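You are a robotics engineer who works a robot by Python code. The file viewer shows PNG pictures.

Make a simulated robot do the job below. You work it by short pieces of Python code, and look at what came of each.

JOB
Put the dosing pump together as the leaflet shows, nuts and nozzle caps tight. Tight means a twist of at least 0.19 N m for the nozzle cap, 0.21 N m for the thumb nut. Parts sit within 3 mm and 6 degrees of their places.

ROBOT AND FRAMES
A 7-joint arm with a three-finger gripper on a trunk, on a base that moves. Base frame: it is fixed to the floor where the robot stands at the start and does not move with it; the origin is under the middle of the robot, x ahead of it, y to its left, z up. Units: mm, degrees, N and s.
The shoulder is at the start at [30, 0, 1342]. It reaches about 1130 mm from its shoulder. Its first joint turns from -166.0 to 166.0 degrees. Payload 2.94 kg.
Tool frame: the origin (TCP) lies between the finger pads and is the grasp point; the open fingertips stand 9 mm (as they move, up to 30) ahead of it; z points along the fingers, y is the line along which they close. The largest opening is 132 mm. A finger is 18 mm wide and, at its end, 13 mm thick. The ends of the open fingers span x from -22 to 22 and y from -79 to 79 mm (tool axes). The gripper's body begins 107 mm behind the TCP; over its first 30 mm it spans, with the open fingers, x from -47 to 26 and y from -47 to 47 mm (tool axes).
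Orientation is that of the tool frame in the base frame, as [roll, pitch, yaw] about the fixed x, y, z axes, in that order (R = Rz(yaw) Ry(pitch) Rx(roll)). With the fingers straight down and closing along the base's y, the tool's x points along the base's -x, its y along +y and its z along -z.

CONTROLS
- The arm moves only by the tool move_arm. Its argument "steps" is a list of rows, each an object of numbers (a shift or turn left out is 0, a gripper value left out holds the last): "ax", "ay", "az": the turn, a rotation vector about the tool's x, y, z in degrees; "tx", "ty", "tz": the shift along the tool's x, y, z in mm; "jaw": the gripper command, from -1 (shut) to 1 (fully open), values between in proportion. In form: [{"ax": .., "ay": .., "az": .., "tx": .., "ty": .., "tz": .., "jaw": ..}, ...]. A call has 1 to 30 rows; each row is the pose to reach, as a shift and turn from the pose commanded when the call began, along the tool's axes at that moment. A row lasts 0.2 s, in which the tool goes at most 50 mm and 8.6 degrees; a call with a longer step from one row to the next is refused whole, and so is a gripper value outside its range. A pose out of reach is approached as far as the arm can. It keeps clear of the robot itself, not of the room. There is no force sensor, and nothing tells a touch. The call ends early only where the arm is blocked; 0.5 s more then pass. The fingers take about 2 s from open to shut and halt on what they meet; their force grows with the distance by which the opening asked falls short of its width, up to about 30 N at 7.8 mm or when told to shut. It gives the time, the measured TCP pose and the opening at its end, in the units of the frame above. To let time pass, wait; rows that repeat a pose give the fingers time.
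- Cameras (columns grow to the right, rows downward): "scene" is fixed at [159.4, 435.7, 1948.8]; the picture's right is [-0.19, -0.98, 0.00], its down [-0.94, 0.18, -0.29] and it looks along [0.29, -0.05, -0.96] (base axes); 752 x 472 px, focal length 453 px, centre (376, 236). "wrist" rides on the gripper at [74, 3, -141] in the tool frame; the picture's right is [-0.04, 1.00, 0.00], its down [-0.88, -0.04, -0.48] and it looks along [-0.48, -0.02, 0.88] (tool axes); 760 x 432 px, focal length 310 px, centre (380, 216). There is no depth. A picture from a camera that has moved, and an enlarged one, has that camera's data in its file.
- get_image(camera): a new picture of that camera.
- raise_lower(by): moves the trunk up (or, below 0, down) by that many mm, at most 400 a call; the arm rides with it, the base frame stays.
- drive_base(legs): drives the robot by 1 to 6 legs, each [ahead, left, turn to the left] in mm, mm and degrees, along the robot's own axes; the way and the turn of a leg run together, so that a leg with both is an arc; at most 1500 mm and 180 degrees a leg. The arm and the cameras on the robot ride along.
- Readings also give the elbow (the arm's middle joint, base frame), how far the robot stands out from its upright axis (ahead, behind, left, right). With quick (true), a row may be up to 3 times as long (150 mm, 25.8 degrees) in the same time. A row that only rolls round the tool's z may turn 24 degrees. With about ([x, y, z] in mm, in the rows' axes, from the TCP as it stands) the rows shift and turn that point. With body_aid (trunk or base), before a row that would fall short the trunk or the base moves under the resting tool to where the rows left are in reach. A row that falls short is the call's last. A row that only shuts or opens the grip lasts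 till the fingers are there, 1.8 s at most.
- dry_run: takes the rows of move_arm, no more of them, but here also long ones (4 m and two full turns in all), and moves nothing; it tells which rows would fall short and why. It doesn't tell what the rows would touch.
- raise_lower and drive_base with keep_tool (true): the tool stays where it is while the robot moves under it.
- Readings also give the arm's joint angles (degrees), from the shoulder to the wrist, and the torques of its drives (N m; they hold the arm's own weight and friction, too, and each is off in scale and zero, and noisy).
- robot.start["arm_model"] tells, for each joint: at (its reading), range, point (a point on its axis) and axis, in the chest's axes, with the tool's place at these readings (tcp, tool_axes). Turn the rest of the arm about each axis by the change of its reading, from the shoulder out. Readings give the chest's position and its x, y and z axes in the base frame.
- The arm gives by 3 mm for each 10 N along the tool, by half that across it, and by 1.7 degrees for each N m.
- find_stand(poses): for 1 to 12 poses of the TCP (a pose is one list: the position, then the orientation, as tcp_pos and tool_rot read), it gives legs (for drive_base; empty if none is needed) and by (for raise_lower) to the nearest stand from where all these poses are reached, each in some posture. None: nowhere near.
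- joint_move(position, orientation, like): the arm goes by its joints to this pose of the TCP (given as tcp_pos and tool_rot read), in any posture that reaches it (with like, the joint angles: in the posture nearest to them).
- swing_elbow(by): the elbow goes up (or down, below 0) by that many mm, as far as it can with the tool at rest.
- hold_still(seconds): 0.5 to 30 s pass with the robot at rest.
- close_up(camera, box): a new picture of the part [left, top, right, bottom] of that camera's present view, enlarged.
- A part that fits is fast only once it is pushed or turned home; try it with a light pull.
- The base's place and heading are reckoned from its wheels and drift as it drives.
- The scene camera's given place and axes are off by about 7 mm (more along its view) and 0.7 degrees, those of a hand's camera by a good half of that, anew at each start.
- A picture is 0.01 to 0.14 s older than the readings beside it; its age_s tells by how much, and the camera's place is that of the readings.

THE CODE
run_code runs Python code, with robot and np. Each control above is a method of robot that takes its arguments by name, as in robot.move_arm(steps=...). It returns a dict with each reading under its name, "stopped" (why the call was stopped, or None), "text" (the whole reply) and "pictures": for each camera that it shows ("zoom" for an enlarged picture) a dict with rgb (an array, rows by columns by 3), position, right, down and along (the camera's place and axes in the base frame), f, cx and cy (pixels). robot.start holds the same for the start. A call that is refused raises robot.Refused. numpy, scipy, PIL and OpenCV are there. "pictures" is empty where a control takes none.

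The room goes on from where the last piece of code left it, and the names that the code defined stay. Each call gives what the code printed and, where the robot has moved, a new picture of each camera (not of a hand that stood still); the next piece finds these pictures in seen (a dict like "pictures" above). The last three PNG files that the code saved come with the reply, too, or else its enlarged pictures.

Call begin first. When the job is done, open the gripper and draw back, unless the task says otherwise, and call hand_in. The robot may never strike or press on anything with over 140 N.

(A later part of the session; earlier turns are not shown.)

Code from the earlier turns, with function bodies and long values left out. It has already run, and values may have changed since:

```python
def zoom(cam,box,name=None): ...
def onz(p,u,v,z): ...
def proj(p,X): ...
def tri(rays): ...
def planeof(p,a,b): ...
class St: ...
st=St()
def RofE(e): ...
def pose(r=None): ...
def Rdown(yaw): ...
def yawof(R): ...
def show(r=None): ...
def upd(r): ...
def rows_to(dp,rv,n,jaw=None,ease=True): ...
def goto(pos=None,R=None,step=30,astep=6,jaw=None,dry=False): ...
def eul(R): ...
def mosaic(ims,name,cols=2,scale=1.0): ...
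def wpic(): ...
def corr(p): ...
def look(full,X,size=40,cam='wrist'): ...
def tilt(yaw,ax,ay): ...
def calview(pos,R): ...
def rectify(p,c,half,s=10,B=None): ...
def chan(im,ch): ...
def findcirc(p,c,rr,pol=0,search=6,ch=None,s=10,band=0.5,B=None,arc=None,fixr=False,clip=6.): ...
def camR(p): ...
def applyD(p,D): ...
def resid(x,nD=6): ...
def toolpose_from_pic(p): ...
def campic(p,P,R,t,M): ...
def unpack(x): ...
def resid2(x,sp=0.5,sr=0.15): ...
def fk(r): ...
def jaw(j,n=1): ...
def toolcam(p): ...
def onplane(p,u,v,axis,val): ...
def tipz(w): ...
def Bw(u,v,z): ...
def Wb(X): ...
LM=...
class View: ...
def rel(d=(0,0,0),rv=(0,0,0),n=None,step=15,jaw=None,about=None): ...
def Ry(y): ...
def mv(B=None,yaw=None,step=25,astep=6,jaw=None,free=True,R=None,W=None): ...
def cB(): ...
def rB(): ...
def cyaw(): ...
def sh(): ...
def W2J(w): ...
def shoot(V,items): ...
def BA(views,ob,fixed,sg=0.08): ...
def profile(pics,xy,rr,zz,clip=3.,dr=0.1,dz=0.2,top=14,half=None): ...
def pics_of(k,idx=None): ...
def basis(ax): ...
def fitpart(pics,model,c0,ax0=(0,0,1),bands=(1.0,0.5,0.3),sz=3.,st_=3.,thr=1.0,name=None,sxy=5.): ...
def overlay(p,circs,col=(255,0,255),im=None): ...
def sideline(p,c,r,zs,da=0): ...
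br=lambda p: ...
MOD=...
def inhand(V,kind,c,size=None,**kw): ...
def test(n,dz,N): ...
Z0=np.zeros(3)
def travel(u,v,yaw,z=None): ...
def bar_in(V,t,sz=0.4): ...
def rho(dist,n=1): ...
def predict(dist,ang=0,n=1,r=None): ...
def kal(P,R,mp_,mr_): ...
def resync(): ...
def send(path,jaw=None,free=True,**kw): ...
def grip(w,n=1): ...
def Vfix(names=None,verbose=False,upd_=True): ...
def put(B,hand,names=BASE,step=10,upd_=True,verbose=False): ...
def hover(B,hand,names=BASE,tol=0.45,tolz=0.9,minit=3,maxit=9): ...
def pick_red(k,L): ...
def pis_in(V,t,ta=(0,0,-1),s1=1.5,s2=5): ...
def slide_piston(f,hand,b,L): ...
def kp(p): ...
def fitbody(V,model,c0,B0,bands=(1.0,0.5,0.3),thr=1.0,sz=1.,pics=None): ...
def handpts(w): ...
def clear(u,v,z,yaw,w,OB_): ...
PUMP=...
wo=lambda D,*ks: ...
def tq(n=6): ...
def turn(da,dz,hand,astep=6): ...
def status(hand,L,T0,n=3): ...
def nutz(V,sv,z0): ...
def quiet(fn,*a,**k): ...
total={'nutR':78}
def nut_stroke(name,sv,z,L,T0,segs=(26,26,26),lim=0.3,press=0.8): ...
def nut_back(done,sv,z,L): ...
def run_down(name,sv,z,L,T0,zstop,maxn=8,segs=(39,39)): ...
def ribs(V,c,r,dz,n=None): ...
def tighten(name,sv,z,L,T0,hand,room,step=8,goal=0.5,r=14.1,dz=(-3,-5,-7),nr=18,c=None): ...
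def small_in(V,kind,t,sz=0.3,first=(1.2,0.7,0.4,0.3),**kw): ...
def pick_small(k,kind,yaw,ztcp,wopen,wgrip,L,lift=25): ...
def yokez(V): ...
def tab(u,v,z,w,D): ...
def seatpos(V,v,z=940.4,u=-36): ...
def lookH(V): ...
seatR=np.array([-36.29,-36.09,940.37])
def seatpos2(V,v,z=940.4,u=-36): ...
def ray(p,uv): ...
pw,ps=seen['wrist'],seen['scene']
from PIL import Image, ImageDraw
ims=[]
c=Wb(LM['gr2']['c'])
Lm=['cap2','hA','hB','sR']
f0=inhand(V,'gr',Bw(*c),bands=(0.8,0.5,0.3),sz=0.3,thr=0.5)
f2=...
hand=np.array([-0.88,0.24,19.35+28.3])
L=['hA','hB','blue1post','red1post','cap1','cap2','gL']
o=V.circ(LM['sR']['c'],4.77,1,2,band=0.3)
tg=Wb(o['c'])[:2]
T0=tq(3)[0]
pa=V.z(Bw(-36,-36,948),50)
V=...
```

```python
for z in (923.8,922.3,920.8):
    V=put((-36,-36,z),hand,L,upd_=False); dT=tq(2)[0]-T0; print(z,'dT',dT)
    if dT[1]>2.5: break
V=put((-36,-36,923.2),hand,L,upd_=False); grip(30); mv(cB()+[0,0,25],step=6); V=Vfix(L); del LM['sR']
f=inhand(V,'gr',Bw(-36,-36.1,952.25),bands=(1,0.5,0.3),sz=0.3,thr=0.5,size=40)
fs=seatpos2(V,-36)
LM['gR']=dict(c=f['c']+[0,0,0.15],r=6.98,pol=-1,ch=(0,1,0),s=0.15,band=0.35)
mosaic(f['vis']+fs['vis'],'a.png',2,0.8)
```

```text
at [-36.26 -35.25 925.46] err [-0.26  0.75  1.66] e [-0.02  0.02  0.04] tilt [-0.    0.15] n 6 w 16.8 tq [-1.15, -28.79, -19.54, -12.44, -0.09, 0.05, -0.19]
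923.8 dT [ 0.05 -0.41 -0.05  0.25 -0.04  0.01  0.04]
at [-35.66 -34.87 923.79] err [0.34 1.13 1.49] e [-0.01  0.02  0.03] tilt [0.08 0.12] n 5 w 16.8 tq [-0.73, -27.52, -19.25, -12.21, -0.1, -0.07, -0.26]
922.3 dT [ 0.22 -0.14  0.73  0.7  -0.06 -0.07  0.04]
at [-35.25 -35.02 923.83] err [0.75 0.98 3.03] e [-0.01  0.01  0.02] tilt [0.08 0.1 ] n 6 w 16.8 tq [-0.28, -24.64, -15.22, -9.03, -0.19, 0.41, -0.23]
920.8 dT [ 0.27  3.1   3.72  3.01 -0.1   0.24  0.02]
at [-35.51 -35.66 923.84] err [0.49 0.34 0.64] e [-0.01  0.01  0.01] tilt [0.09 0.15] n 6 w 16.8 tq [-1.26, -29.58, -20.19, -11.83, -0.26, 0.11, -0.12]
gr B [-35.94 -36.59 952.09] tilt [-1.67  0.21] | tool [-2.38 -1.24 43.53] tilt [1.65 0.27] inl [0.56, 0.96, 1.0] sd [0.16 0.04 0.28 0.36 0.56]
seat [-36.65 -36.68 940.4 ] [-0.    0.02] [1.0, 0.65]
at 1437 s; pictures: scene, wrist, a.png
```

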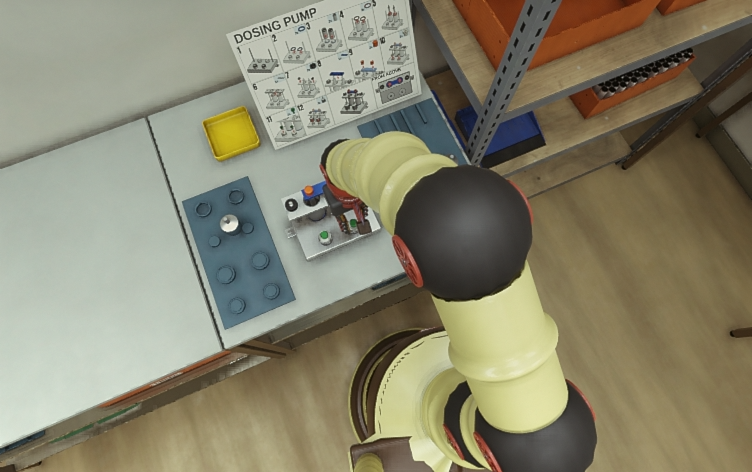

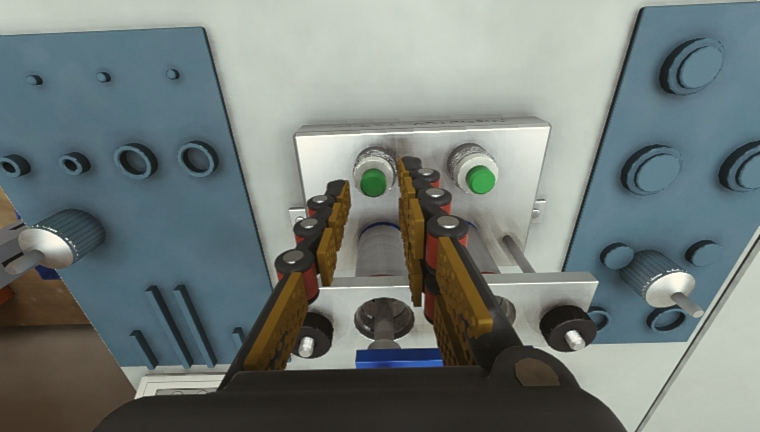

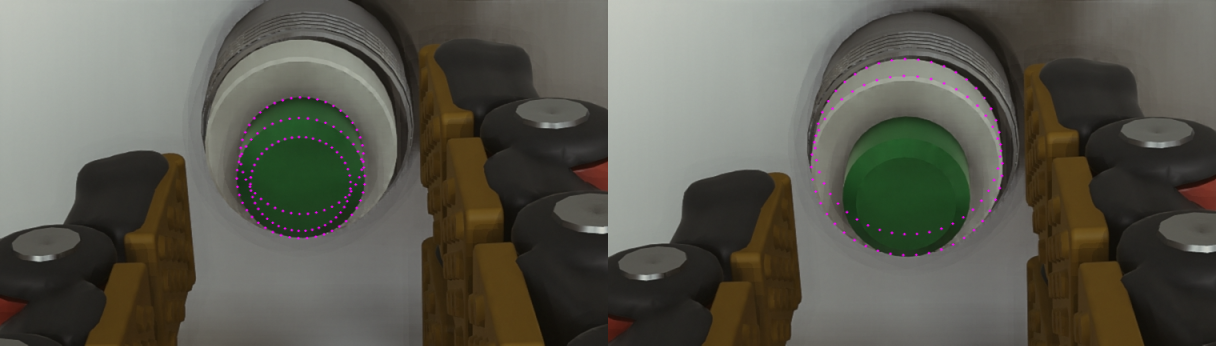

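```python
PUMP.update(seatL=(-36,36,14,932,941),seatR=(-36,-36,14,932,941),gL=(-36,36,9,941,952.5),gR=(-36,-36,9,941,952.5))
capL=dict(capL=(-36,36,21.7,918,957),capLc=(-36,36,13,957,961),capLt=(-36,36,5,957,986))
capR=dict(capR=(-36,-36,21.7,918,957),capRc=(-36,-36,13,957,961),capRt=(-36,-36,5,957,986))
ys=list(range(-180,181,10))
for z in (966,975):
  for w in (42,50):
    print(z,w,'L (R cap on)'); tab(-36,36,z,w,{**wo(PUMP,'portL','seatL','gL'),**capR})
print('R (L cap on)'); tab(-36,-36,970,50,{**wo(PUMP,'portR','seatR','gR'),**capL})
```

```text
966 42 L (R cap on)
   [(-180, 6.8, 'capR'), (-170, 5.7, 'capR'), (-160, 2.5, 'capR'), (-150, 1.2, 'capR'), (-140, -1.1, 'plate'), (-130, -3.6, 'plate'), (-120, -4.2, 'plate'), (-110, -4.2, 'plate'), (-100, -2.3, 'plate'), (-90, 1.0, 'plate'), (-80, -2.3, 'plate'), (-70, -4.2, 'plate'), (-60, -4.2, 'plate'), (-50, -3.6, 'plate'), (-40, -1.1, 'plate'), (-30, 2.8, 'plate'), (-20, 6.5, 'capR'), (-10, 5.8, 'capR'), (0, 6.8, 'capR'), (10, 5.8, 'capR'), (20, 6.5, 'capR'), (30, 10.4, 'capR'), (40, 8.9, 'plate'), (50, 4.7, 'plate'), (60, 1.8, 'plate'), (70, 0.2, 'plate'), (80, -0.1, 'plate'), (90, 1.0, 'plate'), (100, -0.1, 'plate'), (110, 0.2, 'plate'), (120, 1.8, 'plate'), (130, 4.7, 'plate'), (140, 4.3, 'capR'), (150, 1.2, 'capR'), (160, 2.5, 'capR'), (170, 5.7, 'capR'), (180, 6.8, 'capR')]
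966 50 L (R cap on)
   [(-180, 2.9, 'capR'), (-170, 1.8, 'capR'), (-160, 0.6, 'capR'), (-150, 0.6, 'capR'), (-140, -3.7, 'plate'), (-130, -4.6, 'plate'), (-120, -4.6, 'plate'), (-110, -4.6, 'plate'), (-100, -4.6, 'plate'), (-90, -3.0, 'plate'), (-80, -4.6, 'plate'), (-70, -4.6, 'plate'), (-60, -4.6, 'plate'), (-50, -4.6, 'plate'), (-40, -3.7, 'plate'), (-30, 0.8, 'plate'), (-20, 3.3, 'capR'), (-10, 1.9, 'capR'), (0, 2.9, 'capR'), (10, 1.9, 'capR'), (20, 3.3, 'capR'), (30, 8.3, 'capR'), (40, 6.3, 'plate'), (50, 1.7, 'plate'), (60, -1.6, 'plate'), (70, -3.6, 'plate'), (80, -4.0, 'plate'), (90, -3.0, 'plate'), (100, -4.0, 'plate'), (110, -3.6, 'plate'), (120, -1.6, 'plate'), (130, 1.7, 'plate'), (140, 2.9, 'capR'), (150, 0.6, 'capR'), (160, 0.6, 'capR'), (170, 1.8, 'capR'), (180, 2.9, 'capR')]
975 42 L (R cap on)
   [(-180, 11.4, 'capR'), (-170, 10.8, 'capR'), (-160, 8.0, 'plate'), (-150, 2.8, 'plate'), (-140, -1.1, 'plate'), (-130, -3.6, 'plate'), (-120, -4.2, 'plate'), (-110, -4.2, 'plate'), (-100, -2.3, 'plate'), (-90, 1.0, 'plate'), (-80, -2.3, 'plate'), (-70, -4.2, 'plate'), (-60, -4.2, 'plate'), (-50, -3.6, 'plate'), (-40, -1.1, 'plate'), (-30, 2.8, 'plate'), (-20, 8.0, 'plate'), (-10, 10.9, 'capR'), (0, 11.4, 'capR'), (10, 10.9, 'capR'), (20, 11.3, 'capR'), (30, 13.9, 'capR'), (40, 8.9, 'plate'), (50, 4.7, 'plate'), (60, 1.8, 'plate'), (70, 0.2, 'plate'), (80, -0.1, 'plate'), (90, 1.0, 'plate'), (100, -0.1, 'plate'), (110, 0.2, 'plate'), (120, 1.8, 'plate'), (130, 4.7, 'plate'), (140, 8.9, 'plate'), (150, 9.3, 'capR'), (160, 9.5, 'capR'), (170, 10.8, 'capR'), (180, 11.4, 'capR')]
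975 50 L (R cap on)
   [(-180, 10.0, 'capR'), (-170, 9.7, 'capR'), (-160, 6.6, 'plate'), (-150, 0.8, 'plate'), (-140, -3.7, 'plate'), (-130, -4.6, 'plate'), (-120, -4.6, 'plate'), (-110, -4.6, 'plate'), (-100, -4.6, 'plate'), (-90, -3.0, 'plate'), (-80, -4.6, 'plate'), (-70, -4.6, 'plate'), (-60, -4.6, 'plate'), (-50, -4.6, 'plate'), (-40, -3.7, 'plate'), (-30, 0.8, 'plate'), (-20, 6.6, 'plate'), (-10, 9.8, 'capR'), (0, 10.0, 'capR'), (10, 9.8, 'capR'), (20, 10.1, 'capR'), (30, 12.1, 'plate'), (40, 6.3, 'plate'), (50, 1.7, 'plate'), (60, -1.6, 'plate'), (70, -3.6, 'plate'), (80, -4.0, 'plate'), (90, -3.0, 'plate'), (100, -4.0, 'plate'), (110, -3.6, 'plate'), (120, -1.6, 'plate'), (130, 1.7, 'plate'), (140, 6.3, 'plate'), (150, 6.0, 'capR'), (160, 7.6, 'capR'), (170, 9.7, 'capR'), (180, 10.0, 'capR')]
R (L cap on)
   [(-180, 5.4, 'capL'), (-170, 4.9, 'capL'), (-160, 5.6, 'capL'), (-150, 0.8, 'plate'), (-140, -3.7, 'plate'), (-130, -4.4, 'plate'), (-120, -4.4, 'plate'), (-110, -4.4, 'plate'), (-100, -4.4, 'plate'), (-90, -3.0, 'plate'), (-80, -4.4, 'plate'), (-70, -4.4, 'plate'), (-60, -4.4, 'plate'), (-50, -4.4, 'plate'), (-40, -3.7, 'plate'), (-30, 0.8, 'plate'), (-20, 4.6, 'capL'), (-10, 4.9, 'capL'), (0, 5.4, 'capL'), (10, 4.9, 'capL'), (20, 4.6, 'capL'), (30, 4.6, 'capL'), (40, 5.4, 'capL'), (50, 1.7, 'plate'), (60, -1.6, 'plate'), (70, -3.6, 'plate'), (80, -4.0, 'plate'), (90, -3.0, 'plate'), (100, -4.0, 'plate'), (110, -3.6, 'plate'), (120, -1.6, 'plate'), (130, 1.7, 'plate'), (140, 6.3, 'plate'), (150, 9.4, 'capL'), (160, 5.6, 'capL'), (170, 4.9, 'capL'), (180, 5.4, 'capL')]
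at 1437 s; pictures: none, as the robot has not moved
```

```python
mv((-45,-36,1045),step=15); c=Wb(LM['cap2']['c']); Lm=['hA','hB','gR','gL']
mv((-45,-290,1045),step=25); grip(54)
V=put((c[0],c[1],1020),Z0,['cap2']+Lm,step=15); print(V.used)
V=put((c[0],c[1],970),Z0,['cap2']+Lm,step=12); print(V.used)
V=hover((c[0],c[1],938),Z0,['cap2']+Lm,tol=0.45,tolz=0.7,minit=3); print(V.used)
MOD['cap']=[dict(r=4.0,dz=0,pol=0),dict(r=20,dz=-29.1,pol=-1,arc=[(-60,60),(120,240)]),dict(r=21,dz=-65.3,pol=0,arc=[(-60,60)])]
p=V.z(Bw(c[0],c[1],920),75)
ov=overlay(p,[(Bw(c[0],c[1],952.3+m['dz']),m['r'],np.eye(3)) for m in MOD['cap']])
mosaic([br(p),ov],'a.png',1,1.3)
print(ribs(V,Bw(c[0],c[1],923),21.2,(-8,-12,-16,-20),None))
```

```text
at [  24.94 -321.57 1019.61] err [ 1.05 -0.74 -0.39] e [ 0.34 -0.24 -0.12] tilt [0.13 0.05] n 3 w 54.1 tq [-1.04, -35.83, -22.0, -14.62, -0.18, 0.01, -0.18]
['cap2', 'hA', 'hB']
at [  24.12 -319.95  969.34] err [ 0.23  0.88 -0.66] e [ 0.13  0.45 -0.35] tilt [0.18 0.07] n 3 w 54.1 tq [-1.11, -36.21, -22.65, -14.36, -0.05, 0.18, -0.15]
['cap2', 'hA', 'hB']
at [  23.43 -321.4   944.08] err [-0.46 -0.57  0.08] e [-0.29 -0.35  0.04] tilt [0.13 0.12] n 3 w 54.1 tq [-1.28, -37.86, -22.71, -13.27, -0.09, 0.13, -0.14]
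at [  22.86 -320.87  941.74] err [-1.03 -0.05  0.74] e [-0.95 -0.25  0.58] tilt [0.18 0.1 ] n 3 w 54.1 tq [-0.93, -37.0, -21.88, -13.72, -0.15, -0.12, -0.2]
at [  23.21 -320.79  938.41] err [-0.68  0.03  0.41] e [-1.09 -0.12  0.66] tilt [0.19 0.09] n 3 w 54.1 tq [-1.37, -36.98, -21.92, -13.32, -0.09, -0.04, -0.14]
at [  23.94 -320.88  937.44] err [ 0.05 -0.06 -0.56] e [-0.78 -0.14  0.06] tilt [0.14 0.09] n 3 w 54.1 tq [-0.87, -37.5, -22.04, -14.03, -0.11, 0.11, -0.19]
['cap2', 'hA', 'hB']
{12: 4.8, 13: 8.1, 14: 10.5, 15: 10.7, 16: 9.1, 17: 6.4, 18: 3.4, 19: 3.9, 20: 8.5, 21: 14.8, 22: 22.8, 23: 33.0, 24: 45.6, 25: 60.1, 26: 75.4, 27: 89.7, 28: 101.3, 29: 108.6, 30: 110.6, 31: 107.2, 32: 99.2, 33: 87.7, 34: 74.4, 35: 60.5, 36: 47.1, 37: 34.8, 38: 24.0, 39: 15.2}
at 1449 s; pictures: scene, wrist, a.png
```

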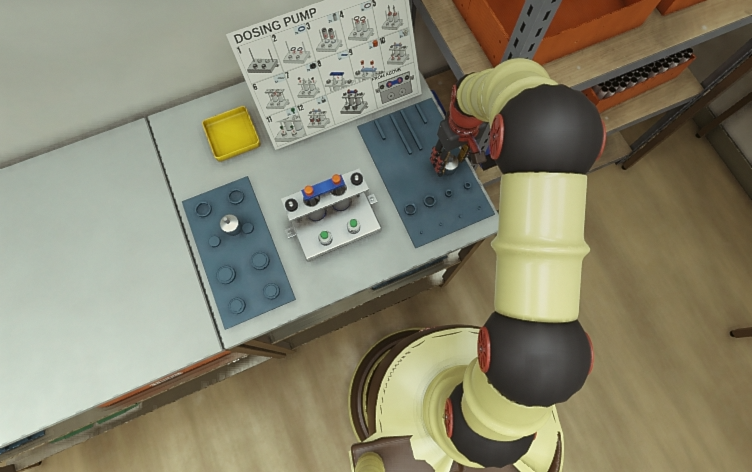

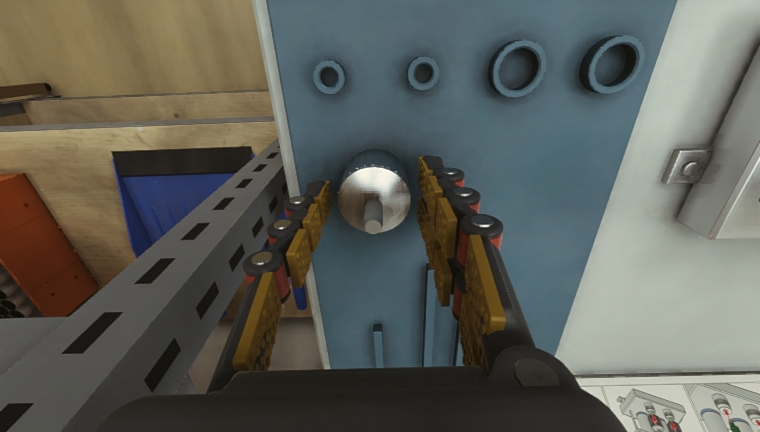

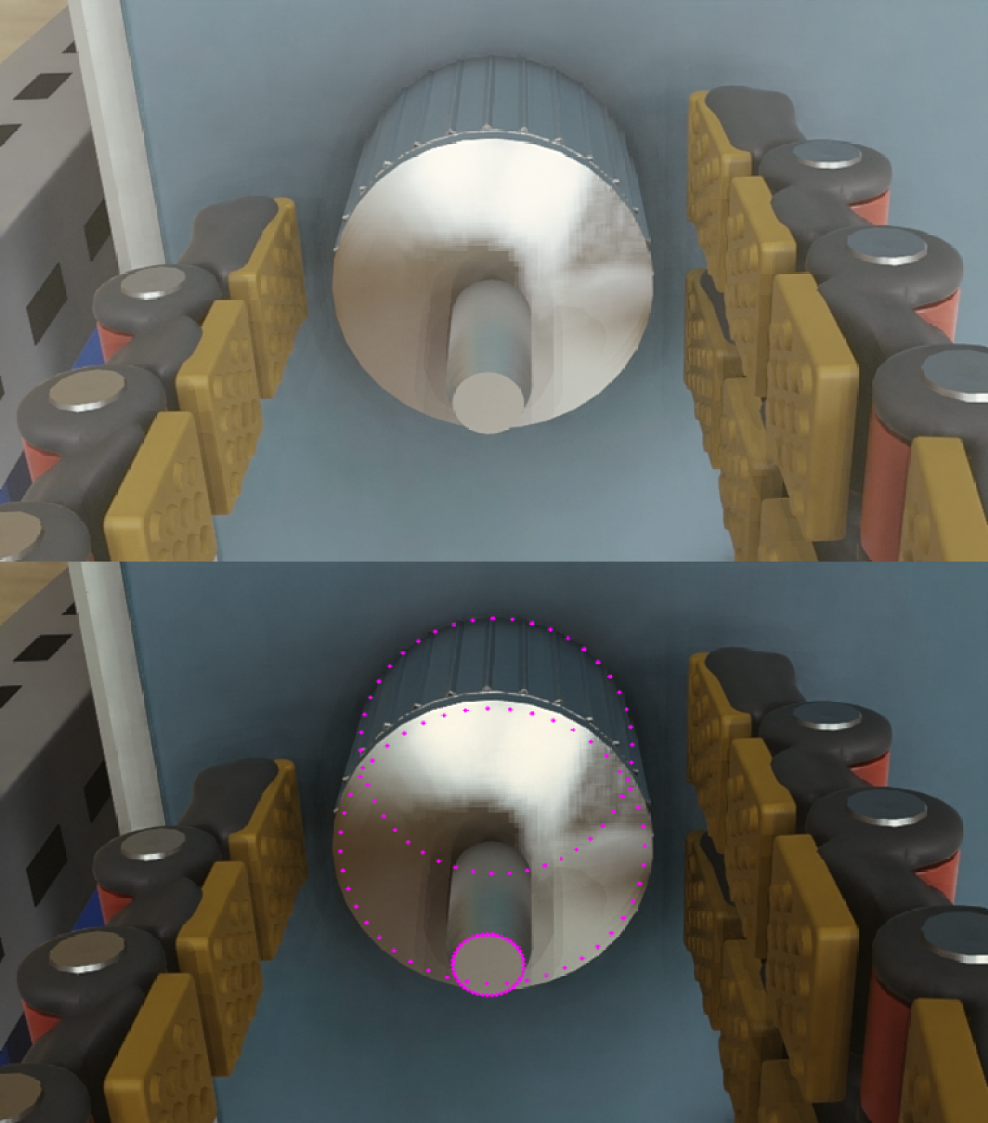

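```python
MOD['cap']=[dict(r=4.0,dz=0,pol=0),dict(r=21,dz=-29.1,pol=-1,arc=[(-60,60),(110,250)]),dict(r=21,dz=-65.3,pol=0,arc=[(-60,60)])]
f0=inhand(V,'cap',Bw(*c),bands=(0.5,0.3),sz=0.3,thr=0.5,size=50)
grip(32); sh(); V=Vfix(Lm,upd_=False); t=V.R.T@(Bw(*c)-V.P); t[1]=0.5; f1=small_in(V,'cap',t,first=(1.0,0.6,0.3),size=50)
mv(cB()+[0,0,25],step=5); V=Vfix(Lm); f2=small_in(V,'cap',f1['t'],first=(0.6,0.3),ax0=V.R@f1['ta'],size=50); del LM['cap2']
mosaic(f0['vis']+f1['vis']+f2['vis'],'a.png',2,0.7)
```

```text
cap B [  23.79 -320.81  952.46] tilt [ 0.07 -0.02] | tool [  0.12   0.1  -15.03] tilt [-0.21  0.07] inl [0.89, 0.94, 0.42] sd [0.09 0.03 0.15 0.09 0.07]
cmd [  24.72 -320.75  937.4 ] 0.1 read-cmd [-0.85 -0.82  0.5 ] rot [ 0.01  0.05 -0.03] w 41.2 J7 -26.1 tq [-0.56, -38.28, -21.84, -13.33, -0.14, 0.14, -0.22]
cap B [  23.77 -321.01  952.69] tilt [-0. -0.] | tool [  0.62   0.2  -14.76] tilt [-0.1   0.11] inl [0.88, 0.83, 0.15] sd [0.09 0.03 0.16 0.1  0.08]
cap B [  22.65 -320.75  976.76] tilt [-0.01 -0.03] | tool [  0.71   0.19 -14.88] tilt [-0.06  0.1 ] inl [0.93, 0.78, 0.65] sd [0.09 0.03 0.15 0.08 0.07]
at 1452 s; pictures: scene, wrist, a.png
```

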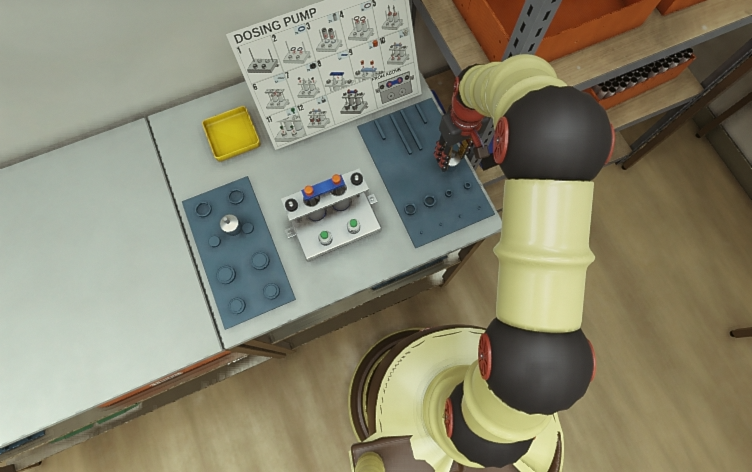

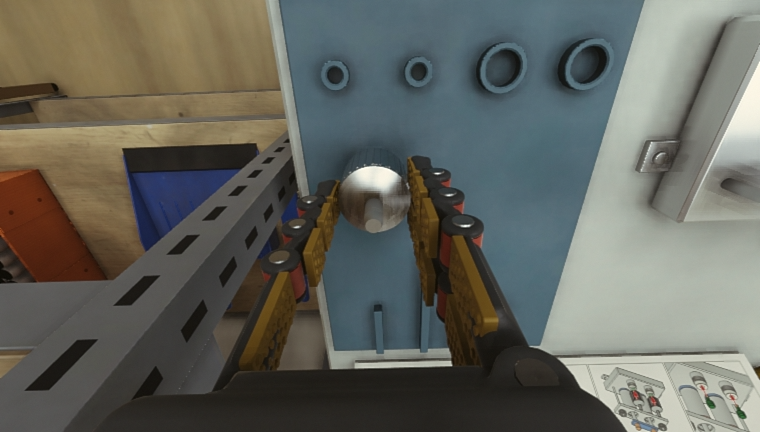

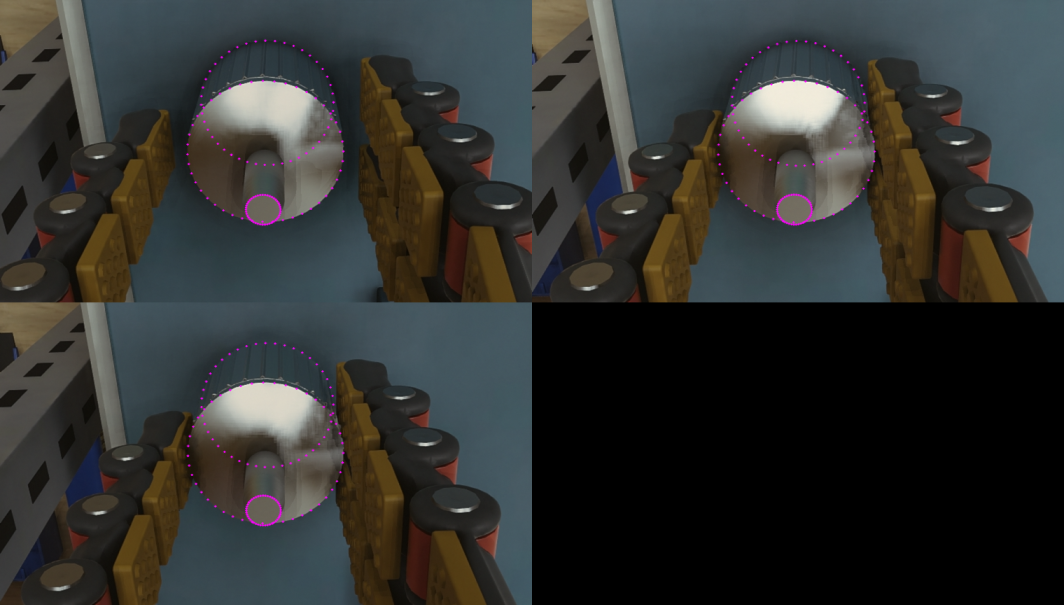

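```python
hand=np.array([0.68,0.1,50.5])
mv((15,-315,1040),step=15); mv((-70,-280,1060),step=20); mv((-70,-36,1060),step=25); mv((-60,-36,1050),40)
L=['hA','hB','blue1post','red1post','blue2post','red2post','cap1','gL']
V=put((-36,-36,985),hand,L,step=10,verbose=True)
V=put((-36,-36,962),hand,L,step=8,verbose=True); f3=small_in(V,'cap',f2['t'],first=(0.6,0.3),size=50)
V=hover((-36,-36,945),hand,L,tol=0.45,tolz=0.9,minit=3); print(V.used)
mosaic([br(V.z(Bw(-36,-36,955),100))],'a.png',1,1)
```

```text
miss hB None
  miss blue1post (np.float64(12.76), np.float64(0.58), np.float64(0.6))
  miss red1post (np.float64(15.72), np.float64(0.54), np.float64(0.59))
  miss cap1 (np.float64(4.08), np.float64(0.09), np.float64(0.26))
  miss gL (np.float64(6.97), np.float64(0.02), np.float64(0.18))
  fix ['hA', 'blue2post', 'red2post'] e [-0.34 -0.8   0.87  0.03  0.25 -0.05] maxres 2.5
at [-37.11 -34.83 986.43] err [-1.11  1.17  1.43] e [-0.38  0.64  0.7 ] tilt [-0.39 -0.28] n 3 w 41.2 tq [-1.18, -28.39, -20.68, -14.08, -0.2, 0.13, -0.15]
  miss hB None
  miss blue1post (np.float64(12.79), np.float64(0.53), np.float64(0.52))
  miss red1post (np.float64(15.79), np.float64(0.5), np.float64(0.54))
  miss cap1 (np.float64(3.71), np.float64(0.03), np.float64(0.18))
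  miss gL (np.float64(6.95), np.float64(0.14), np.float64(0.24))
  fix ['hA', 'blue2post', 'red2post'] e [-0.02  0.2   1.01  0.06  0.17 -0.02] maxres 2.5
at [-34.99 -36.69 961.06] err [ 1.01 -0.69 -0.94] e [ 0.58 -0.44 -0.57] tilt [-0.2 -0.2] n 3 w 41.2 tq [-1.57, -29.43, -20.48, -13.79, -0.28, -0.02, -0.21]
cap B [ -34.82  -36.38 1026.44] tilt [0.2  0.32] | tool [  0.67   0.2  -14.87] tilt [-0.08  0.09] inl [0.98, 0.54, 0.65] sd [0.07 0.08 0.18 0.08 0.08]
at [-35.91 -36.2  949.98] err [ 0.09 -0.2  -1.02] e [ 0.12 -0.17 -0.79] tilt [-0.24 -0.23] n 3 w 41.2 tq [-1.16, -29.09, -20.81, -13.81, -0.15, 0.28, -0.24]
at [-35.85 -35.94 947.6 ] err [ 0.15  0.06 -0.4 ] e [ 0.07 -0.05 -0.79] tilt [-0.06 -0.23] n 3 w 41.2 tq [-0.88, -29.78, -20.75, -13.47, -0.15, 0.02, -0.27]
at [-36.78 -35.35 945.22] err [-0.78  0.65  0.22] e [-0.66  0.48 -0.3 ] tilt [-0.09 -0.21] n 4 w 41.2 tq [-0.61, -29.03, -20.86, -13.86, -0.06, 0.07, -0.24]
at [-35.66 -36.41 943.35] err [ 0.34 -0.41 -1.65] e [-0.26  0.01 -1.54] tilt [-0.11 -0.18] n 4 w 41.2 tq [-1.39, -29.69, -20.43, -13.36, -0.18, 0.03, -0.22]
at [-35.79 -35.94 944.69] err [ 0.21  0.06 -0.31] e [-0.08  0.09 -1.22] tilt [-0.06 -0.27] n 3 w 41.2 tq [-0.95, -29.34, -20.87, -12.95, -0.11, 0.17, -0.19]
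['hA', 'blue1post', 'red1post']
at 1464 s; pictures: scene, wrist, a.png
```

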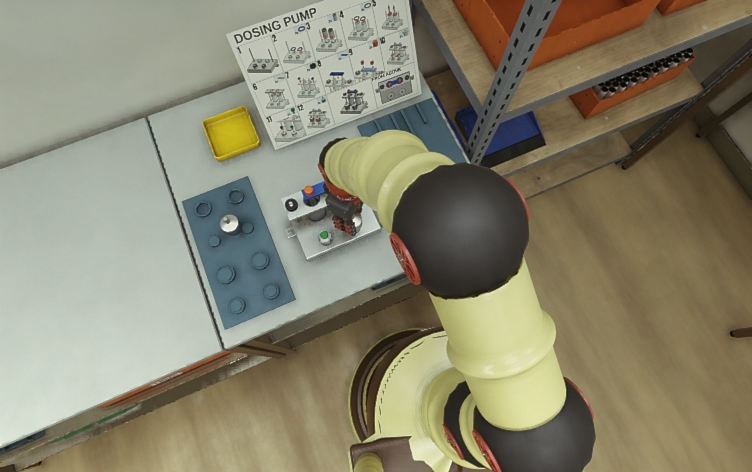

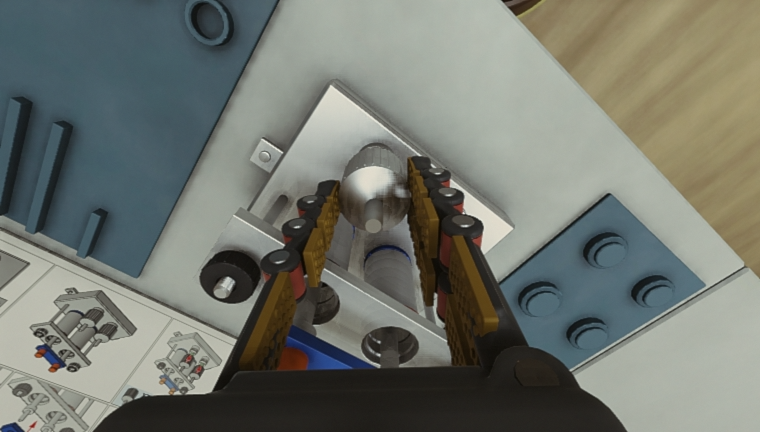

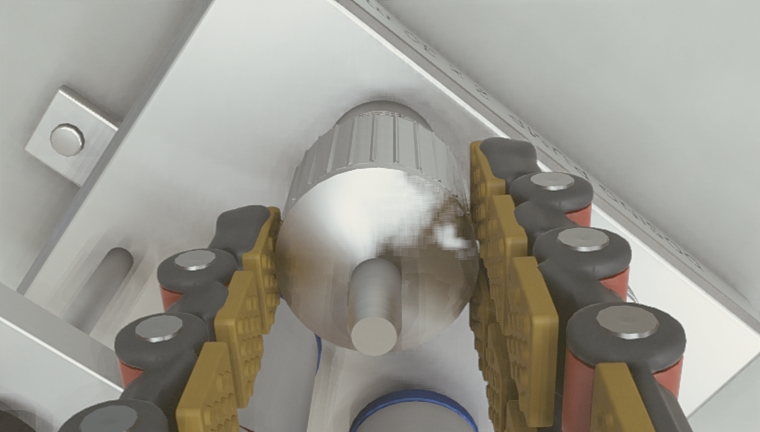

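```python
L=['hA','studR','blue1post','red1post','blue2post','red2post','hB','cap1','gL']
V=Vfix(L,verbose=True); print(Wb(V.P+V.R@hand))
T0=tq(4)[0]
V=hover((-36,-36,935),hand,L,tol=0.4,tolz=0.9,minit=3); print(V.used, tq(1)[0]-T0)
for z in (932,929.5,927,924.5,922,919.5):
    V=put((-36,-36,z),hand,L,upd_=False); dT=tq(2)[0]-T0; print(z,'dT',dT)
    if V.err[2]>2.0 or dT[1]>2: break
f3=small_in(V,'cap',f2['t'],first=(0.8,0.5,0.3),size=50)
mosaic([br(V.z(Bw(-36,-36,945),90))],'a.png',1,1)
```

```text
miss blue2post (np.float64(12.93), np.float64(0.39), np.float64(0.64))
  miss hB None
  miss cap1 (np.float64(4.11), np.float64(0.04), np.float64(0.09))
  miss gL (np.float64(6.89), np.float64(0.09), np.float64(0.18))
  fix ['hA', 'studR', 'blue1post', 'red1post', 'red2post'] e [ 0.02 -0.82 -0.65  0.06  0.05 -0.04] maxres 2.6
[-35.85 -36.   944.53]
at [-36.46 -35.62 942.16] err [-0.46  0.38  1.16] e [-0.49  0.35  0.12] tilt [-0.03 -0.27] n 2 w 41.2 tq [-1.27, -29.99, -21.05, -13.19, -0.11, 0.06, -0.19]
at [-36.51 -36.57 937.21] err [-0.51 -0.57 -0.79] e [-0.75 -0.27 -0.57] tilt [-0.08 -0.19] n 5 w 41.2 tq [-0.85, -30.22, -20.51, -12.97, -0.23, 0.01, -0.12]
at [-36.5  -35.58 934.2 ] err [-0.5   0.42 -0.8 ] e [-0.87  0.19 -1.  ] tilt [-0.12 -0.24] n 4 w 41.2 tq [-0.42, -30.02, -20.67, -12.68, -0.09, 0.25, -0.35]
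at [-36.07 -35.69 935.03] err [-0.07  0.31  0.03] e [-0.75  0.38 -0.73] tilt [-0.08 -0.2 ] n 5 w 41.2 tq [-1.13, -29.04, -20.85, -13.29, -0.13, 0.17, -0.21]
['hA', 'studR', 'blue1post', 'red1post', 'red2post'] [-0.05 -0.18  0.06  0.34  0.04  0.02 -0.02]
at [-35.55 -35.46 931.72] err [ 0.45  0.54 -0.28] e [-0.45  0.23 -0.44] tilt [-0.23 -0.2 ] n 4 w 41.2 tq [-1.04, -29.9, -20.61, -12.52, -0.06, 0.16, -0.28]
932 dT [ 0.1  -0.28  0.07  0.41 -0.01 -0.03  0.02]
at [-35.73 -35.5  929.22] err [ 0.27  0.5  -0.28] e [-0.27  0.14 -0.26] tilt [-0.25 -0.2 ] n 4 w 41.2 tq [-0.48, -30.48, -20.73, -12.88, -0.05, 0.05, -0.24]
929.5 dT [ 0.03 -0.15  0.04  0.16  0.01 -0.    0.  ]
at [-35.9  -36.08 927.85] err [ 0.1  -0.08  0.85] e [-0.16  0.08 -0.16] tilt [-0.05 -0.14] n 4 w 41.2 tq [-1.35, -26.98, -18.99, -11.93, -0.05, 0.3, -0.25]
927 dT [-0.68  2.05  2.01  1.7   0.06 -0.03 -0.04]
cap B [-35.84 -35.98 993.13] tilt [ 0.06 -0.06] | tool [  0.71   0.05 -14.78] tilt [ 0.12 -0.16] inl [1.0, 0.49, 0.72] sd [0.08 0.09 0.2  0.09 0.07]
at 1474 s; pictures: scene, wrist, a.png
```

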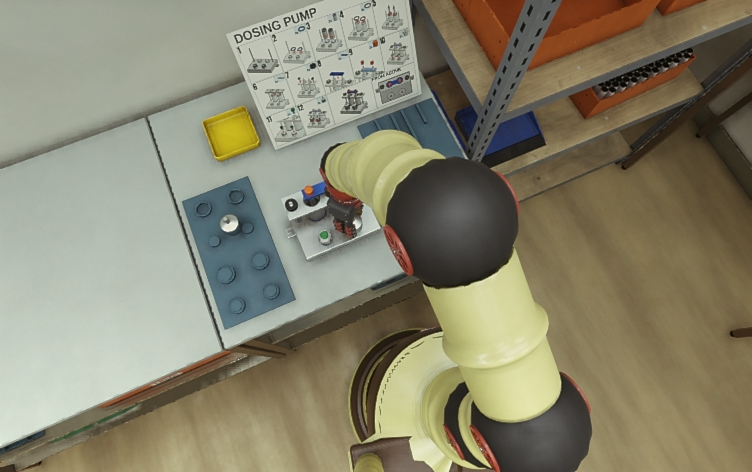

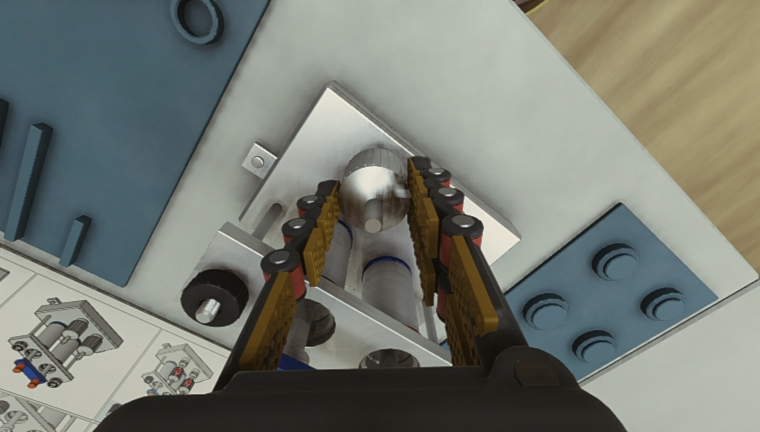

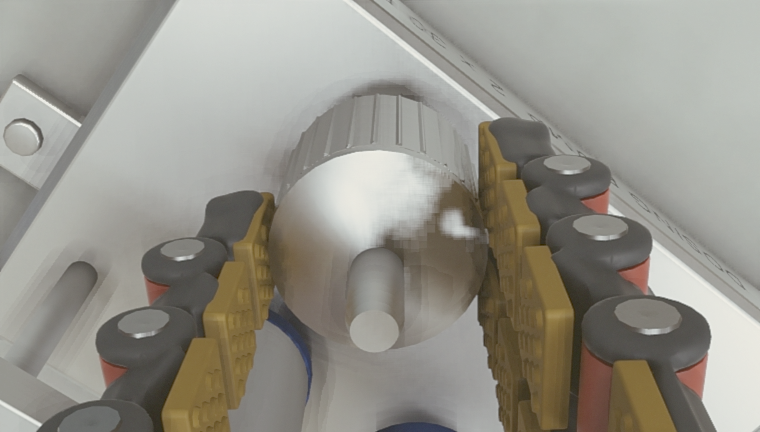

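```python
V=put((-36,-36,926.5),hand,L,upd_=False); print(tq(1)[0]-T0)
for i in range(3):
    r=turn(-20,-0.1,hand); print('J7 dT',np.array(r['joint torques'])[6]-T0[6]); V=status(hand,L,T0,n=2)
f3=small_in(V,'cap',f2['t'],first=(0.8,0.5,0.3),size=50)
mosaic([br(V.z(Bw(-36,-36,945),90))],'a.png',1,1)
```

```text
at [-35.89 -36.04 927.85] err [ 0.11 -0.04  1.35] e [-0.12  0.06 -0.12] tilt [-0.23 -0.15] n 4 w 41.2 tq [-0.58, -25.63, -18.35, -12.34, -0.4, -0.45, -0.32]
[ 0.26  3.6   2.19  0.51 -0.09 -0.74 -0.07]
J7 dT -0.07749999999999996
part [-35.64 -36.37 927.49] -cmd [ 0.24 -0.31  0.97] yaw 20.2 (cmd 19.7) n 2 w 41.2 dT [-0.33  1.55  2.01  1.42  0.29 -0.18  0.03]
J7 dT 0.012500000000000011
part [-36.1  -36.11 927.82] -cmd [-0.22 -0.05  1.4 ] yaw 0.4 (cmd -0.3) n 6 w 41.2 dT [ 0.35 -1.04 -0.88 -1.36 -0.05 -0.95  0.05]
J7 dT 0.03250000000000003
part [-36.17 -36.09 927.76] -cmd [-0.29 -0.03  1.44] yaw -19.4 (cmd -20.3) n 4 w 41.2 dT [ 0.22 -0.77 -0.98 -1.13  0.02 -0.88  0.01]
cap B [-35.81 -36.04 993.01] tilt [0.08 0.02] | tool [  0.87   0.07 -14.75] tilt [ 0.38 -0.13] inl [0.95, 0.52, 0.78] sd [0.11 0.03 0.2  0.08 0.08]
at 1481 s; pictures: scene, wrist, a.png
```

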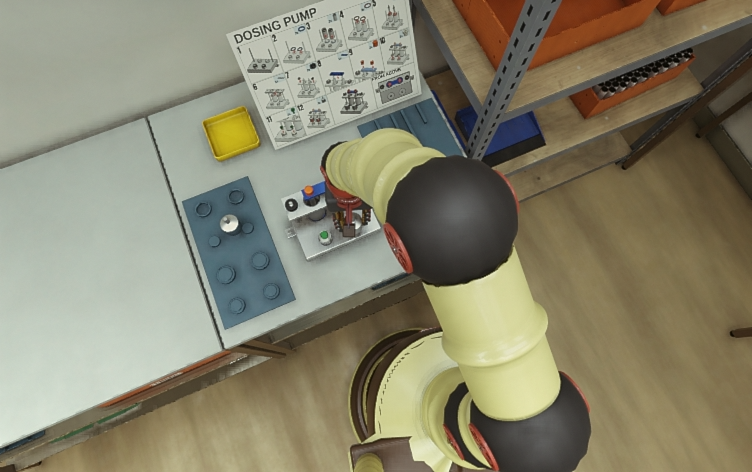

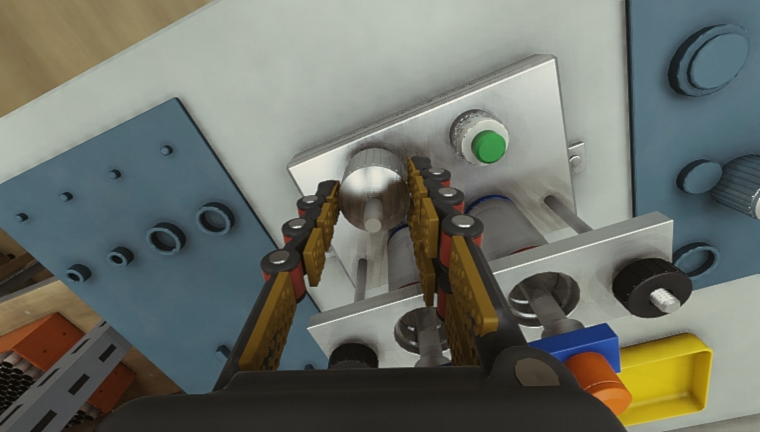

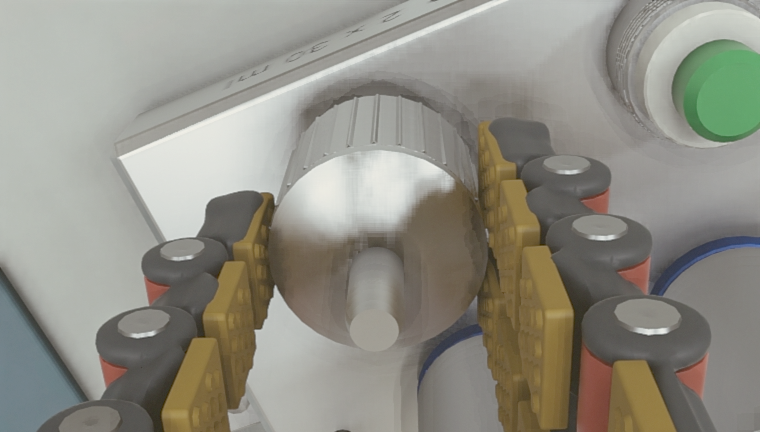

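```python
V=put((-36,-36,928),hand,L,upd_=False); print(tq(2)[0]-T0)
V=put((-36,-36,930.3),hand,L,upd_=False); print(tq(2)[0]-T0)
V=put((-36,-36,927.3),hand,L,upd_=False); print(tq(2)[0]-T0)
```

```text
at [-36.23 -36.07 927.9 ] err [-0.23 -0.07 -0.1 ] e [-0.  0. -0.] tilt [-0.5   0.03] n 4 w 41.2 tq [-1.3, -32.16, -21.99, -13.58, -0.07, -0.13, -0.17]
[-0.2  -2.16 -1.1   0.    0.09 -0.18 -0.04]
at [-36.27 -36.09 927.75] err [-0.27 -0.09 -2.55] e [-0.  0. -0.] tilt [-0.36 -0.01] n 4 w 41.2 tq [-2.6, -35.9, -25.76, -16.59, 0.39, -0.35, -0.2]
[-1.12 -6.33 -5.1  -3.18  0.52 -0.58 -0.05]
at [-36.02 -36.03 927.55] err [-0.02 -0.03  0.25] e [-0.  0. -0.] tilt [-0.21 -0.1 ] n 3 w 41.2 tq [-2.08, -31.08, -22.99, -15.34, 0.37, -0.67, -0.24]
[-0.96 -2.34 -2.71 -2.78  0.49 -1.12 -0.04]
at 1486 s; pictures: scene, wrist, 6180_zoom.png, 6181_zoom.png, 6182_zoom.png
```

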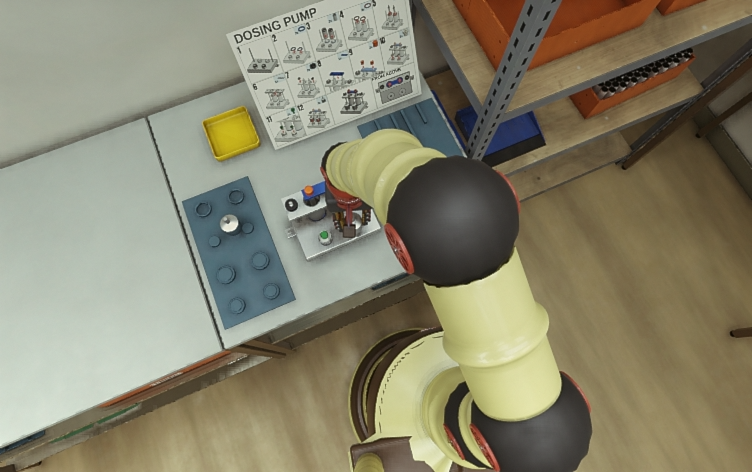

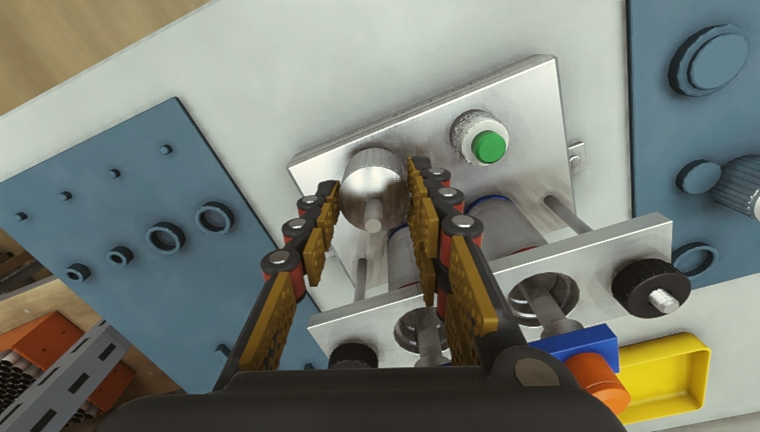

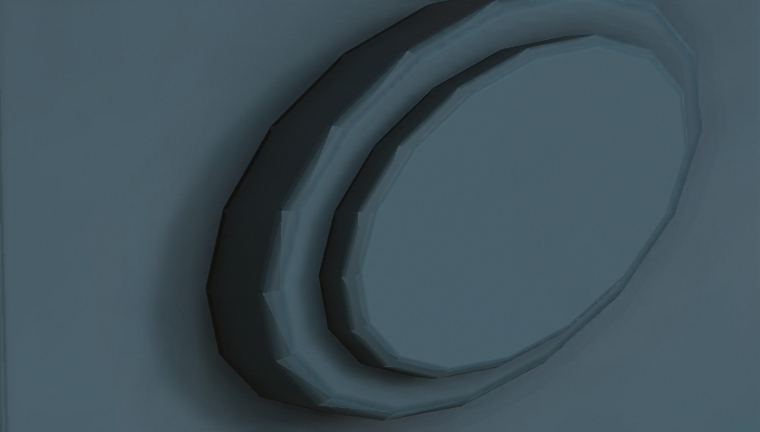

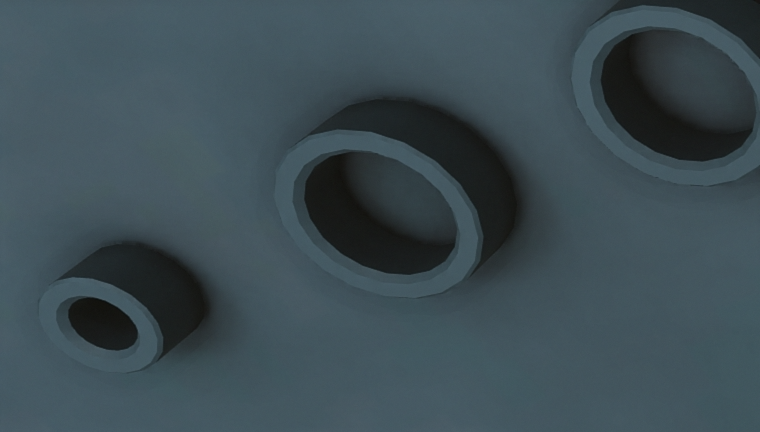

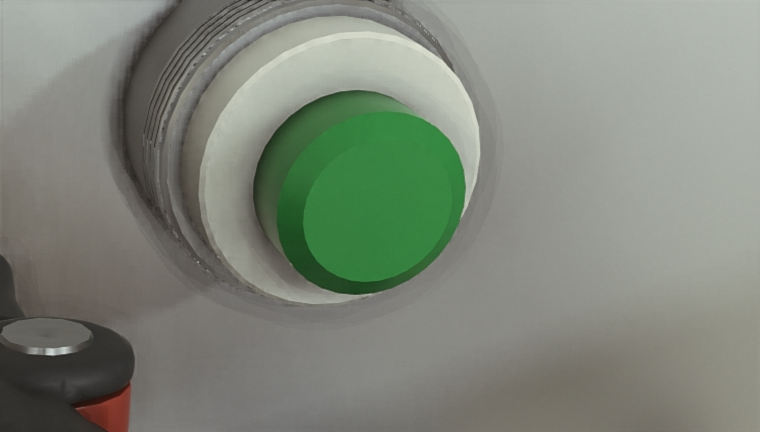

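```python
HC=np.array([0.2,0.15,50.5])
def capz(V,sv,z0):
    c=Bw(-36,sv,z0+65.3); p=V.z(c-[0,0,15],55); f=fitpart([p],MOD['cap'][:2],c,bands=(0.8,0.5,0.3),sz=0.5,thr=0.3,st_=0.3)
    o=np.array(p['position']); d=f['c']-o; s=c[:2]; k=((s-o[:2])@d[:2])/(d[:2]@d[:2]); Xn=o+k*d
    f['z']=Xn[2]-65.3; f['side']=np.linalg.norm(Xn[:2]-s); f['zf']=f['c'][2]-65.3; return f
def cap_back(done,sv,z,L,w=50):
    grip(w); turn(done,0.6,HC); return quiet(hover,(-36,sv,z),HC,L,tol=0.5,tolz=0.8,minit=1,maxit=5)
def cap_down(name,sv,z,L,T0,maxn=6,segs=(30,30),lim=0.17,dzs=-0.15):
    for k in range(maxn):
        grip(32); mv(cB()-[0,0,0.5],free=False); done=0; ts=[]
        for a in segs:
            r=turn(-a,dzs,HC); done+=a; ts.append((round(r['joint torques'][6]-T0[6],2),round(tq(2)[0][6]-T0[6],2)))
            if abs(ts[-1][1])>lim or r['stopped']: break
        V=Vfix(L,upd_=False); f=capz(V,sv,z-0.3); z=f['z']; total[name]+=done; ph,_=ribs(V,Bw(-36,sv,z+36),21.2,(-8,-12,-16,-20),30)
        print(name,total[name],'z %.2f (fit %.2f, side %.2f)'%(z,f['zf'],f['side']),'rib %.1f'%ph,'twist',[(float(a),float(b)) for a,b in ts],'w',st.r['gripper_width'],'hand',Wb(V.P+V.R@HC),'n',len(V.used))
        if abs(ts[-1][1])>lim or st.r['stopped']: print('torque rise'); return z,f,done
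        cap_back(done,sv,z,L)
    return z,f,0
total['capR']=60
V=Vfix(L,upd_=False); f=capz(V,-36,927.6); print(f['z'],f['zf'],f['side'],f['inl'])
V=cap_back(60,-36,927.6,L); print(cyaw(),V.X)
zc,f,dn=cap_down('capR',-36,927.6,L,T0,maxn=4)
mosaic(f['vis'],'a.png',1,1)
```

```text
927.9195082089591 927.4205904812769 0.18473931109853364 [0.98, 0.55]
39.948909230099275 [-35.92 -35.76 927.75]
capR 120 z 927.71 (fit 927.29, side 0.02) rib -4.0 twist [(0.02, 0.03), (0.0, -0.07)] w 41.3 hand [-35.75 -36.28 927.91] n 4
capR 180 z 927.16 (fit 927.01, side 0.01) rib -0.1 twist [(0.0, -0.08), (0.02, -0.01)] w 41.4 hand [-35.68 -36.05 927.48] n 3
capR 240 z 927.10 (fit 926.70, side 0.02) rib 4.3 twist [(0.04, -0.01), (0.05, 0.03)] w 40.9 hand [-36.22 -36.18 927.26] n 4
capR 300 z 926.76 (fit 926.43, side 0.01) rib -4.0 twist [(-0.03, 0.01), (0.03, 0.02)] w 40.8 hand [-36.05 -36.11 926.72] n 4
at 1529 s; pictures: scene, wrist, a.png
```

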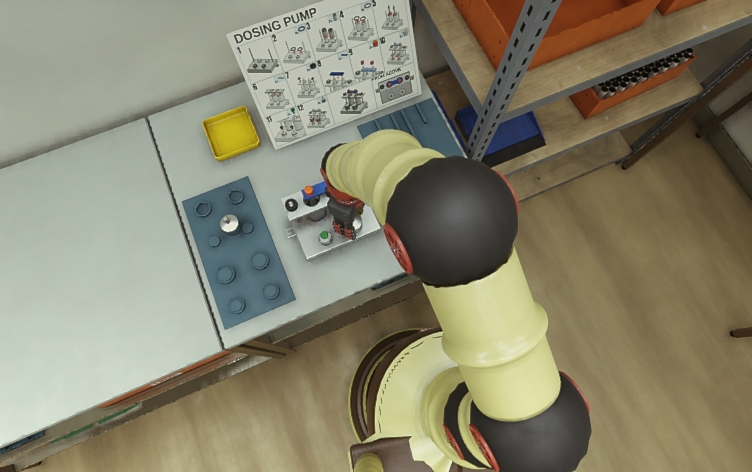

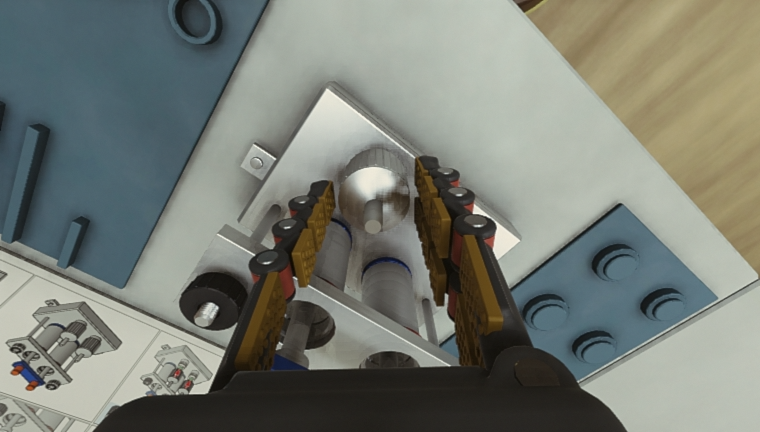

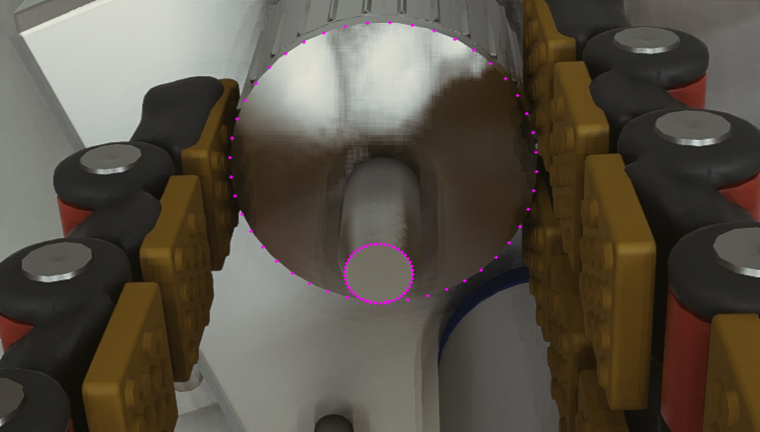

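```python
zc,f,dn=cap_down('capR',-36,zc,L,T0,maxn=8)
mosaic(f['vis'],'a.png',1,0.7)
```

```text
capR 360 z 926.29 (fit 925.99, side 0.14) rib -0.3 twist [(0.05, 0.05), (-0.01, -0.09)] w 41.0 hand [-35.57 -36.04 926.4 ] n 3
capR 420 z 926.16 (fit 925.82, side 0.02) rib 4.7 twist [(0.04, 0.02), (0.0, -0.03)] w 41.4 hand [-35.68 -36.2  926.4 ] n 4
capR 480 z 925.84 (fit 925.54, side 0.00) rib -3.4 twist [(-0.02, 0.03), (0.01, 0.05)] w 41.3 hand [-35.15 -36.35 925.78] n 4
capR 540 z 925.58 (fit 925.22, side 0.02) rib 0.6 twist [(0.02, 0.04), (-0.01, -0.01)] w 40.9 hand [-36.34 -36.02 925.68] n 4
capR 600 z 925.27 (fit 924.93, side 0.08) rib 4.8 twist [(0.04, 0.05), (0.06, 0.04)] w 40.6 hand [-36.2  -36.15 925.39] n 3
capR 660 z 924.87 (fit 924.66, side 0.03) rib -2.3 twist [(0.03, 0.03), (-0.03, 0.03)] w 41.1 hand [-35.58 -36.13 925.8 ] n 4
capR 720 z 924.57 (fit 924.33, side 0.04) rib 0.9 twist [(0.03, 0.02), (-0.03, 0.09)] w 41.1 hand [-35.89 -36.07 924.84] n 4
capR 780 z 924.35 (fit 923.99, side 0.04) rib 5.5 twist [(0.05, 0.02), (0.0, -0.01)] w 41.4 hand [-35.45 -36.21 925.2 ] n 4
at 1613 s; pictures: scene, wrist, a.png
```

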